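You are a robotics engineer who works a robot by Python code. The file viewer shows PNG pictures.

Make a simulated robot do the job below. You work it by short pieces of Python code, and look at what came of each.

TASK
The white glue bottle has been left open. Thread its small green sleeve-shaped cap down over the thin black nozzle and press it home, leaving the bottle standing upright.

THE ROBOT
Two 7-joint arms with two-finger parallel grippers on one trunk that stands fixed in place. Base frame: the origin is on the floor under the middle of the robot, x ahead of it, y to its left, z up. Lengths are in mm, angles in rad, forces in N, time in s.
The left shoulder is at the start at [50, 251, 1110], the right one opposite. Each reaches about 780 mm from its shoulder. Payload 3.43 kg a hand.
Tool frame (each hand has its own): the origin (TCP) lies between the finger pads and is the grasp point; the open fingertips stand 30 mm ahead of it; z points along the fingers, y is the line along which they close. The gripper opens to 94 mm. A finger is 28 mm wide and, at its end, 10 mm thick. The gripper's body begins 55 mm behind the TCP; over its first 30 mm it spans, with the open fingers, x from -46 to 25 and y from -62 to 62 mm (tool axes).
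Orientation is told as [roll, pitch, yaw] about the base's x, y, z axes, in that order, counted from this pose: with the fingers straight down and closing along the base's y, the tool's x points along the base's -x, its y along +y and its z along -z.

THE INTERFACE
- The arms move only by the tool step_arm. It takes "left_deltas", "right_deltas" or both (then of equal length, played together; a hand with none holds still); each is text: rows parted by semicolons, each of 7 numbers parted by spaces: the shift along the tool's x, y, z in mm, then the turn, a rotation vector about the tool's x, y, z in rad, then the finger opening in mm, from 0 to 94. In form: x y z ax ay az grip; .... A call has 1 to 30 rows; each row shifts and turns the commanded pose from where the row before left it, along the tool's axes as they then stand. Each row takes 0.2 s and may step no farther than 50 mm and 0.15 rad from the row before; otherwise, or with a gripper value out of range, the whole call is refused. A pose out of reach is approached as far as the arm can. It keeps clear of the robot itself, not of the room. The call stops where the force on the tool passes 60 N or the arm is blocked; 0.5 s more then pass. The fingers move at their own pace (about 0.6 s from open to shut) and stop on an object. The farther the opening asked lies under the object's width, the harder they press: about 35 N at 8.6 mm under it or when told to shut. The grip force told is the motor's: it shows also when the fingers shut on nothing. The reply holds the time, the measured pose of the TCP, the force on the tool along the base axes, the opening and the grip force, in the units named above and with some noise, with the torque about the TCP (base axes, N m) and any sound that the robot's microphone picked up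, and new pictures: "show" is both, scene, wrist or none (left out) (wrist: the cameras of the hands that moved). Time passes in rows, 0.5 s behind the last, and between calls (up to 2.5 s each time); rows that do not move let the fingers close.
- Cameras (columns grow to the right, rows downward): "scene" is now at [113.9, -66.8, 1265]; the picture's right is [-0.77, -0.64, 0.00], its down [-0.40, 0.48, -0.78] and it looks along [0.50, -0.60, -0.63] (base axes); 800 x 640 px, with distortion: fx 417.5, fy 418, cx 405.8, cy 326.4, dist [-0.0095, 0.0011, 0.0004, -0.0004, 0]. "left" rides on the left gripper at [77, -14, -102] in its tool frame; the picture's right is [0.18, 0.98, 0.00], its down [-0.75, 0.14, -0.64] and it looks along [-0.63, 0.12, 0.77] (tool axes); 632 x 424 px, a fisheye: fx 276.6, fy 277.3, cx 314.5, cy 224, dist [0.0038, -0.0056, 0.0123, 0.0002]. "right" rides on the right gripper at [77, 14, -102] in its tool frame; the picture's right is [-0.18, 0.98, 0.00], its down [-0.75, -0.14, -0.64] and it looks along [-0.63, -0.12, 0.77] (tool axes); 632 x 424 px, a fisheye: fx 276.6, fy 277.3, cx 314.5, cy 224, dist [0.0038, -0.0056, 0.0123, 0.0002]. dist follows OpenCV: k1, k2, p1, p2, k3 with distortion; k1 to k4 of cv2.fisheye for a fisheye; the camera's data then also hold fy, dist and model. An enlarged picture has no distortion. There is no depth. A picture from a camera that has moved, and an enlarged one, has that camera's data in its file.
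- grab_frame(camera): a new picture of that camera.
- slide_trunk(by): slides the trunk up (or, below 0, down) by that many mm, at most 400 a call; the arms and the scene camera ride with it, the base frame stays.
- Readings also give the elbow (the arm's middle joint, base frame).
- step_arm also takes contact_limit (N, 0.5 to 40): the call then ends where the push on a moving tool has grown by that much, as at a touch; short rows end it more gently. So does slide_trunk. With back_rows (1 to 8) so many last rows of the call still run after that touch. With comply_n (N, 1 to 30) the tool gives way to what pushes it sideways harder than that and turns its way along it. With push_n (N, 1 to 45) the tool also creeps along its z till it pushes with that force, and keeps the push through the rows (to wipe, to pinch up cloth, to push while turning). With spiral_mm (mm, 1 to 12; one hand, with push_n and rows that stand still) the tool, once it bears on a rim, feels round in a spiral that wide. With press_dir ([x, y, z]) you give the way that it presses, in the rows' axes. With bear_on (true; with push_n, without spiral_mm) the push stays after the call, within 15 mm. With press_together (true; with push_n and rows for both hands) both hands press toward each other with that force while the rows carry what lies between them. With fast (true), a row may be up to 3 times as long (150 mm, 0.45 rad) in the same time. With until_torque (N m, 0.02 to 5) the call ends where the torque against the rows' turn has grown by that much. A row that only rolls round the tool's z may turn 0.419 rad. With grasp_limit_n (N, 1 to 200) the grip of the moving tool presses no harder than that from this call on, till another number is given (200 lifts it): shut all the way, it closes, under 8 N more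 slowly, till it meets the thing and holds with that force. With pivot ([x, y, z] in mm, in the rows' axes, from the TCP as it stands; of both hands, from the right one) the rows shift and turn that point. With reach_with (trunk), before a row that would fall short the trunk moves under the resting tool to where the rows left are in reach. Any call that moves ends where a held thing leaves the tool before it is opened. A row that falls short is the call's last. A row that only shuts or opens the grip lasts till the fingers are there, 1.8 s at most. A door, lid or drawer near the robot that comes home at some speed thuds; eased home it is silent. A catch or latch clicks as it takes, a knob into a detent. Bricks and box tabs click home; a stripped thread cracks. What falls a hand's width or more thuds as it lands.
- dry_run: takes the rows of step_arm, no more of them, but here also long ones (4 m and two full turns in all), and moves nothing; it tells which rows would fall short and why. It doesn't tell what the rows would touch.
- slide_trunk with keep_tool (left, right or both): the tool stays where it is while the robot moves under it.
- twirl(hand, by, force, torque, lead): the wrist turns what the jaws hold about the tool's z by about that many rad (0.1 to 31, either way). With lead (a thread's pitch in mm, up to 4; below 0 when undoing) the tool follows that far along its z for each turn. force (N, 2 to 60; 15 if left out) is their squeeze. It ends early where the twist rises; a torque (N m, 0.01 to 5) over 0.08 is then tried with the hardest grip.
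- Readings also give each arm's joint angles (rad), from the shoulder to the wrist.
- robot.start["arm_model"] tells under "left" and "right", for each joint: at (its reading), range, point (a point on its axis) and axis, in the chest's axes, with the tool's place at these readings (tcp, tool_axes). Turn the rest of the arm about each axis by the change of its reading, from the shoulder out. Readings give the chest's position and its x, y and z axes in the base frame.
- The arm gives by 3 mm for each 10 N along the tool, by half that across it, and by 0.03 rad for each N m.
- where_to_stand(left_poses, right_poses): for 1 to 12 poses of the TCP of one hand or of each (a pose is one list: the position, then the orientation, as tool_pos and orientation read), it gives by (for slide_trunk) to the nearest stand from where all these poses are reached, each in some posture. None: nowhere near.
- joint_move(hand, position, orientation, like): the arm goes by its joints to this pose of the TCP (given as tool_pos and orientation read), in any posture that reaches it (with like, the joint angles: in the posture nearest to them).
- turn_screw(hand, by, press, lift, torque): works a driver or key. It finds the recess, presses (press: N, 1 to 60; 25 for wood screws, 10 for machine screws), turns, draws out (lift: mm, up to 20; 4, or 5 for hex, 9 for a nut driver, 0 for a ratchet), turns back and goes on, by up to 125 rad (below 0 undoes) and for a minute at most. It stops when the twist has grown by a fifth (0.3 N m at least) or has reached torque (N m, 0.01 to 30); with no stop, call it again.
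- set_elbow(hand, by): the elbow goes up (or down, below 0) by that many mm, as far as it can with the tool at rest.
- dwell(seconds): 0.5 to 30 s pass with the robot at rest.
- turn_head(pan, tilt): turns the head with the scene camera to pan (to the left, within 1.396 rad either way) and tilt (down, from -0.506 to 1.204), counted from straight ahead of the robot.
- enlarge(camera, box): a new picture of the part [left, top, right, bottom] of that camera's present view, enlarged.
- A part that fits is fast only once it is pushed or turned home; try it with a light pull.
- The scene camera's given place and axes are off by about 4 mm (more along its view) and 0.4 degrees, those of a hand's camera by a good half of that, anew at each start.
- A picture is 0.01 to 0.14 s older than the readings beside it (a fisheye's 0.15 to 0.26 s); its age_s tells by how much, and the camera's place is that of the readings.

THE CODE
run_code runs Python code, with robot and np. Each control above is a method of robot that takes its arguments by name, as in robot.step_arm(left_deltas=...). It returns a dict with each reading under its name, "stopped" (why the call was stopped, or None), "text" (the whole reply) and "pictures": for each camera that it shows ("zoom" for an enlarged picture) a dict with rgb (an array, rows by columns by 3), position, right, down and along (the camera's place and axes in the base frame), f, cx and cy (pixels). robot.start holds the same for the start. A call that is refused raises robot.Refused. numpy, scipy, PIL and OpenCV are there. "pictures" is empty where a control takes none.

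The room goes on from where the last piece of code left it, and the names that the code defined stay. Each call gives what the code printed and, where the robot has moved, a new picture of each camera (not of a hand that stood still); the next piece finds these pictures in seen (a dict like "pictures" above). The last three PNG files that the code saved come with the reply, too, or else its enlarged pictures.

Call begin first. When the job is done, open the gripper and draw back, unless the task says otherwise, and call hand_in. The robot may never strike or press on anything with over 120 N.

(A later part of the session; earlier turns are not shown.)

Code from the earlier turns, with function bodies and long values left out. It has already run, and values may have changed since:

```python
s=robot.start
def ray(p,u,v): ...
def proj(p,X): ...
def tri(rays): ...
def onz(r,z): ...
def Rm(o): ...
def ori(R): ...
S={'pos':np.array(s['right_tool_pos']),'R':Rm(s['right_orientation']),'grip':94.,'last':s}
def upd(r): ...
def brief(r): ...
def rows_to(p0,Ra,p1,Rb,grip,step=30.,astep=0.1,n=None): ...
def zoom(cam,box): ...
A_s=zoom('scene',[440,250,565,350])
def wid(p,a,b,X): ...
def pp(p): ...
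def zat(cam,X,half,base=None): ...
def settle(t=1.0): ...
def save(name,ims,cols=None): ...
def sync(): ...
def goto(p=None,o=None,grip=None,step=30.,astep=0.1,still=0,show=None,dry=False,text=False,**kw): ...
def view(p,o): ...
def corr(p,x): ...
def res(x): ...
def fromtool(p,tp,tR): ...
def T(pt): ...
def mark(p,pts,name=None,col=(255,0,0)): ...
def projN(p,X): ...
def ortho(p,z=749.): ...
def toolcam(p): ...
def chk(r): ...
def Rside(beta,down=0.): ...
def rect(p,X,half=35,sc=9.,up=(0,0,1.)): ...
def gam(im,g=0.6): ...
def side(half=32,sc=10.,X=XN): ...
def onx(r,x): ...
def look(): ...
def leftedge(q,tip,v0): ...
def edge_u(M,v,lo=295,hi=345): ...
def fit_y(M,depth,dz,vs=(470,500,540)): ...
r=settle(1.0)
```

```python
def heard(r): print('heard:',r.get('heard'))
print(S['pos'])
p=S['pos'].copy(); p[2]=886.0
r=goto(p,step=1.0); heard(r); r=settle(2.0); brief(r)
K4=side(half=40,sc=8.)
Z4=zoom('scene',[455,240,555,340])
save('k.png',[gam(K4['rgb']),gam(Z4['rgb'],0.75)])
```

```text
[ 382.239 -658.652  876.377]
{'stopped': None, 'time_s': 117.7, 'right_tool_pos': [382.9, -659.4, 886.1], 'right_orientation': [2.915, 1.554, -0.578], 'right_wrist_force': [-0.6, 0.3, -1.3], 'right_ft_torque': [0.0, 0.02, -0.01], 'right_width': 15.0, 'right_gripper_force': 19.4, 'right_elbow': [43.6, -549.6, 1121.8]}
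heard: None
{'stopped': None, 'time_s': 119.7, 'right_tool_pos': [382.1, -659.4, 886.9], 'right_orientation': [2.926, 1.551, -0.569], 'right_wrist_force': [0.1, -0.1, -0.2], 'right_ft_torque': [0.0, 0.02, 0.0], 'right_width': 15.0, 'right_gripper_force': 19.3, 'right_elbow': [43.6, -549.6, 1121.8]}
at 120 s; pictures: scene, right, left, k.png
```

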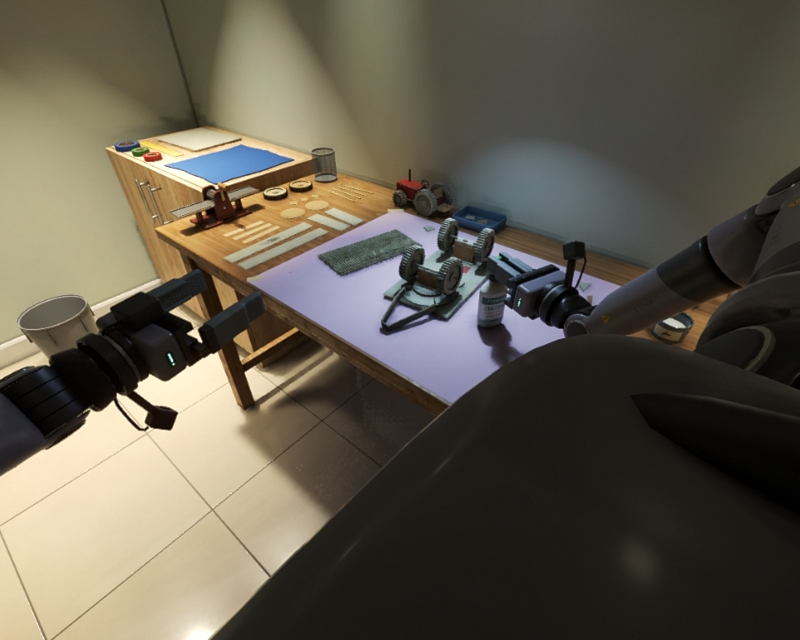

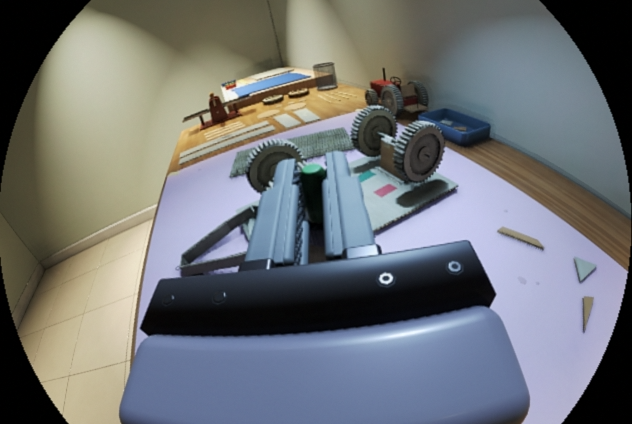

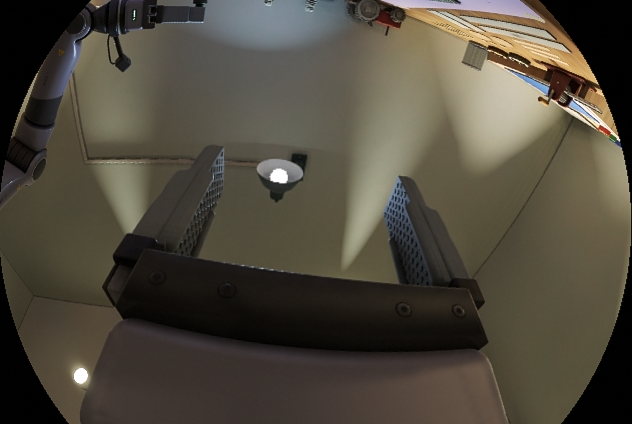

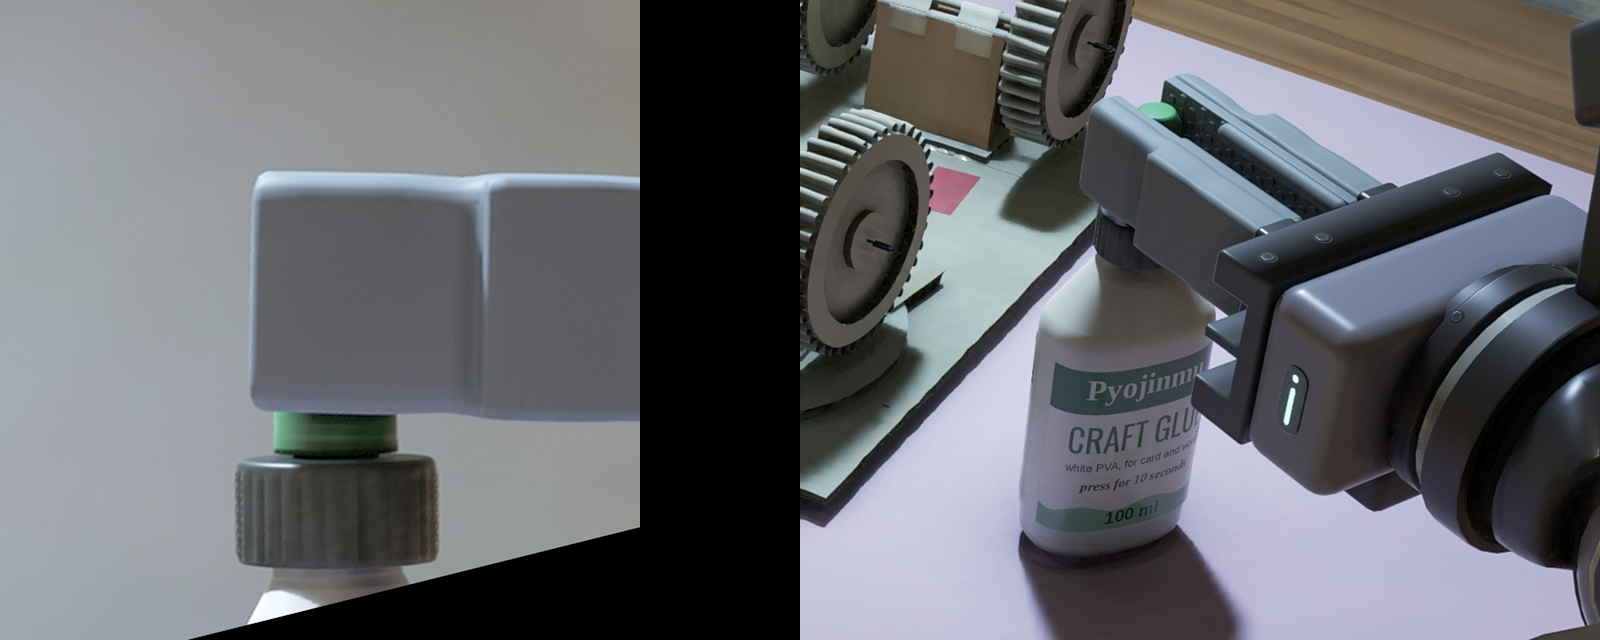

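```python
p=S['pos'].copy(); p[2]=877.0
r=goto(p,step=0.7,contact_limit=14); heard(r); r=settle(0.7); brief(r)
p=S['pos'].copy(); p[2]=882.0
r=goto(p,step=1.0); heard(r); r=settle(1.0); brief(r)
r=goto(grip=22,still=3); heard(r)
r=goto(grip=60,still=3); heard(r); r=settle(1.0); brief(r)
K,M=look()
```

```text
{'stopped': None, 'time_s': 122.6, 'right_tool_pos': [382.9, -659.9, 881.8], 'right_orientation': [2.992, 1.535, -0.502], 'right_wrist_force': [-2.3, 0.0, 10.8], 'right_ft_torque': [-0.03, -0.12, 0.0], 'right_width': 15.0, 'right_gripper_force': 19.0, 'right_elbow': [45.8, -551.6, 1112.8]}
heard: None
{'stopped': None, 'time_s': 123.3, 'right_tool_pos': [383.0, -660.0, 881.8], 'right_orientation': [2.988, 1.534, -0.509], 'right_wrist_force': [-1.0, 1.0, 11.5], 'right_ft_torque': [-0.03, -0.13, 0.01], 'right_width': 15.0, 'right_gripper_force': 19.1, 'right_elbow': [45.8, -551.6, 1112.8]}
{'stopped': None, 'time_s': 124.3, 'right_tool_pos': [382.6, -660.1, 882.0], 'right_orientation': [2.996, 1.544, -0.497], 'right_wrist_force': [1.0, 0.0, 2.3], 'right_ft_torque': [-0.01, -0.14, 0.03], 'right_width': 15.0, 'right_gripper_force': 19.0, 'right_elbow': [45.0, -547.6, 1113.9]}
heard: None
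{'stopped': None, 'time_s': 125.3, 'right_tool_pos': [382.7, -660.2, 882.0], 'right_orientation': [3.005, 1.541, -0.49], 'right_wrist_force': [1.4, 1.3, 2.3], 'right_ft_torque': [-0.04, -0.14, 0.02], 'right_width': 15.0, 'right_gripper_force': 19.3, 'right_elbow': [45.1, -547.7, 1115.3]}
{'stopped': None, 'time_s': 126.7, 'right_tool_pos': [381.2, -659.9, 882.0], 'right_orientation': [-3.106, 1.552, -0.317], 'right_wrist_force': [0.1, 0.1, 0.0], 'right_ft_torque': [-0.01, -0.01, 0.01], 'right_width': 22.1, 'right_gripper_force': 0.1, 'right_elbow': [45.1, -547.7, 1115.3]}
heard: None
{'stopped': None, 'time_s': 128.1, 'right_tool_pos': [381.2, -659.9, 882.1], 'right_orientation': [-3.114, 1.552, -0.324], 'right_wrist_force': [-0.6, -0.1, -0.4], 'right_ft_torque': [0.03, -0.01, -0.01], 'right_width': 60.3, 'right_gripper_force': 0.0, 'right_elbow': [45.1, -547.7, 1115.3]}
heard: None
{'stopped': None, 'time_s': 129.1, 'right_tool_pos': [381.2, -659.9, 882.1], 'right_orientation': [-3.104, 1.552, -0.315], 'right_wrist_force': [0.3, 0.0, 0.2], 'right_ft_torque': [-0.06, 0.02, 0.0], 'right_width': 60.3, 'right_gripper_force': 0.0, 'right_elbow': [45.1, -547.7, 1115.3]}
at 129 s; pictures: scene, right, k.png
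```

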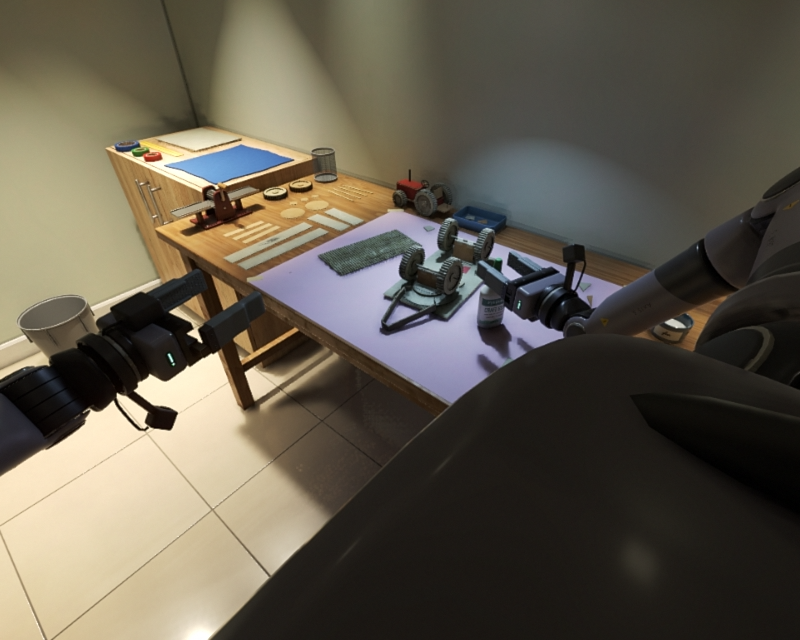

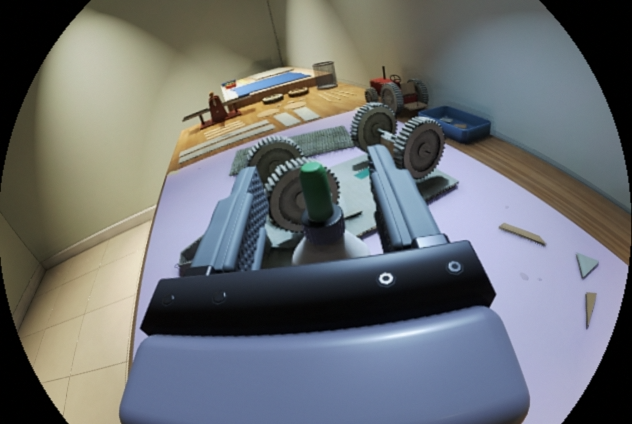

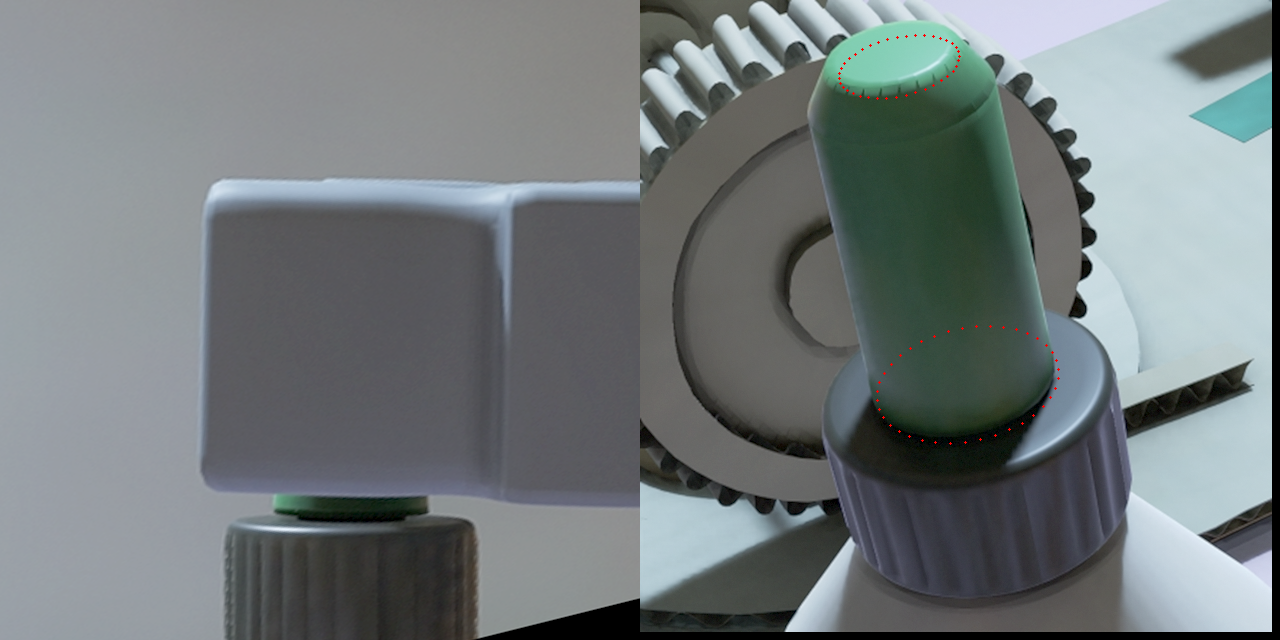

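```python
p=S['pos']-70*S['R'][:,2]+[0,0,15]
r=goto(p,step=8); heard(r)
r=goto(p+[-10,10,90],grip=94,step=15); heard(r); r=settle(2.0); brief(r)
K5=side(half=32,sc=10.)
Z5=zoom('scene',[440,250,565,350])
save('k.png',[gam(K5['rgb'])]); save('z.png',[Z5['rgb'],A_s['rgb']])
save('s.png',[robot.grab_frame(camera='scene')['pictures']['scene']['rgb'],s['pictures']['scene']['rgb']])
```

```text
{'stopped': None, 'time_s': 131.3, 'right_tool_pos': [317.9, -636.0, 895.3], 'right_orientation': [-3.097, 1.553, -0.31], 'right_wrist_force': [0.7, -1.0, -0.5], 'right_ft_torque': [0.02, -0.01, -0.03], 'right_width': 60.3, 'right_gripper_force': 0.1, 'right_elbow': [28.9, -544.2, 1157.5]}
heard: None
{'stopped': None, 'time_s': 133.2, 'right_tool_pos': [307.9, -625.3, 985.1], 'right_orientation': [-3.076, 1.551, -0.286], 'right_wrist_force': [-0.1, -0.5, -0.2], 'right_ft_torque': [-0.04, -0.03, -0.01], 'right_width': 94.3, 'right_gripper_force': 0.1, 'right_elbow': [-9.9, -514.5, 1231.0]}
heard: None
{'stopped': None, 'time_s': 135.2, 'right_tool_pos': [307.7, -625.0, 985.2], 'right_orientation': [-3.105, 1.55, -0.316], 'right_wrist_force': [1.1, 0.0, -1.2], 'right_ft_torque': [0.0, -0.01, 0.01], 'right_width': 94.3, 'right_gripper_force': 0.2, 'right_elbow': [-9.9, -514.5, 1231.0]}
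at 135 s; pictures: scene, right, k.png, z.png, s.png
```

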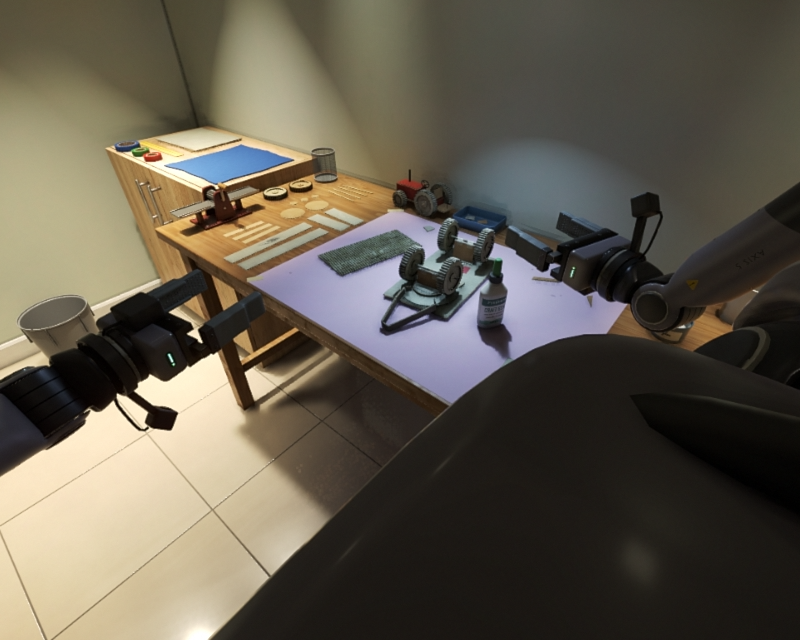

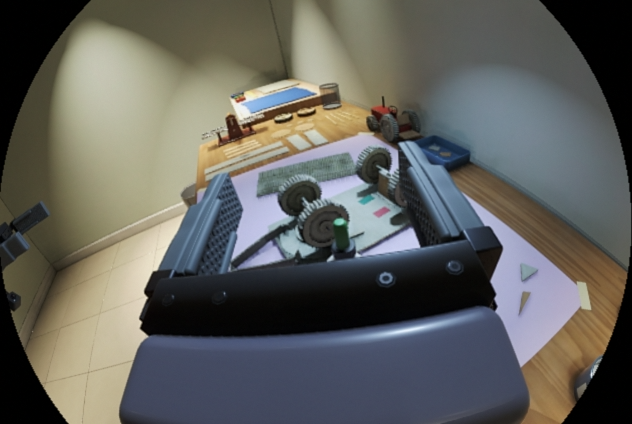

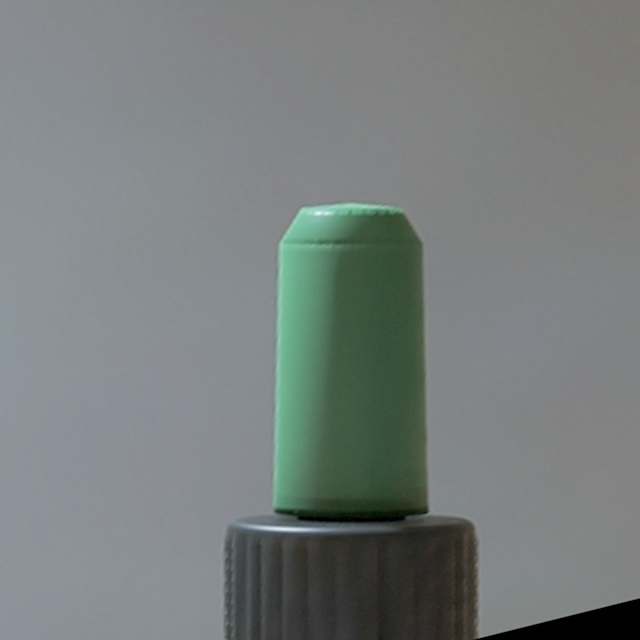

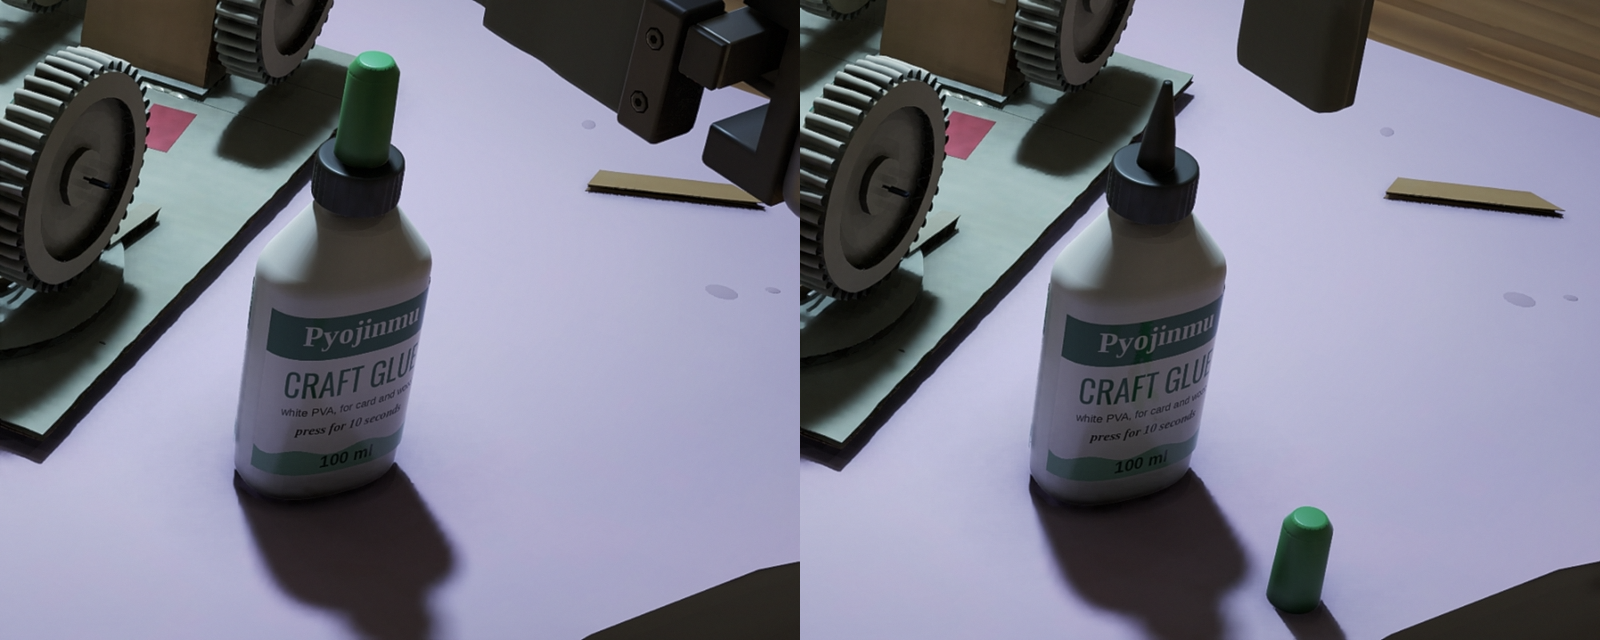

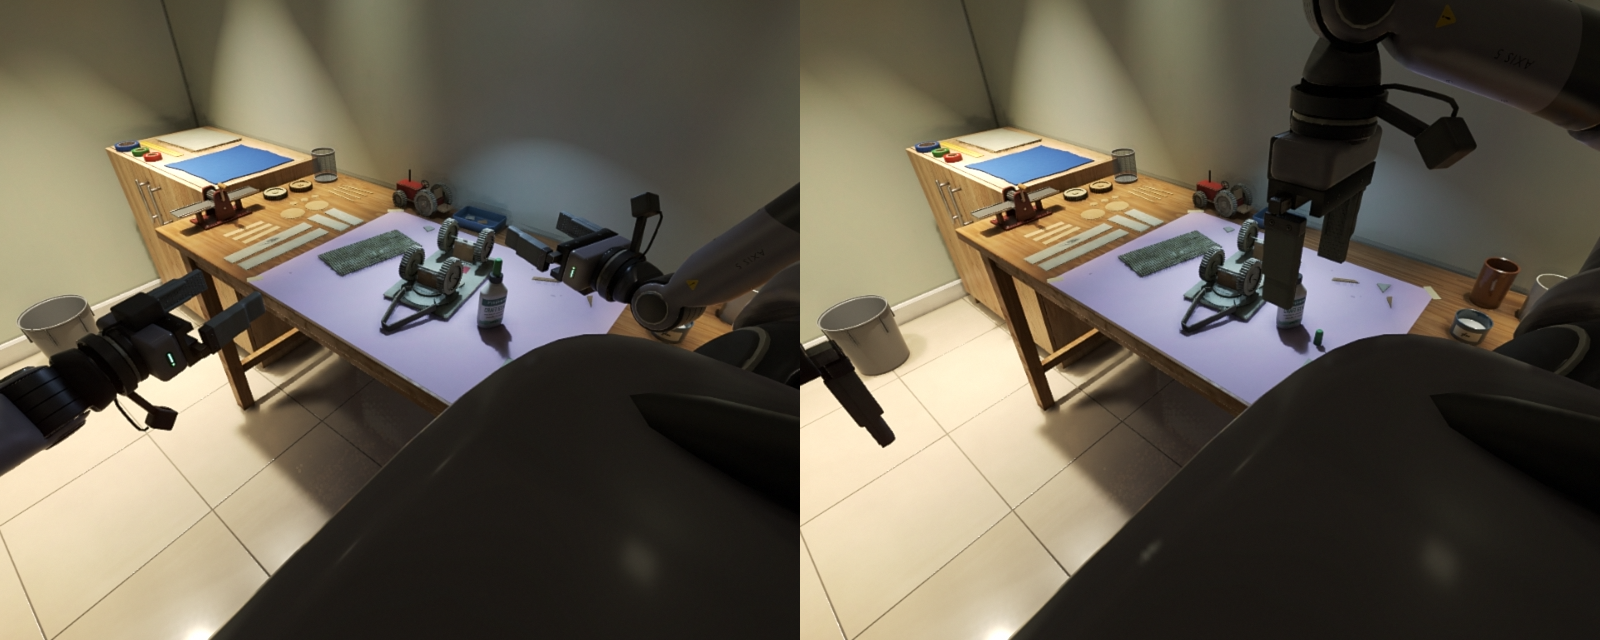

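Request:
hand_in()

```text
Handed in.
```

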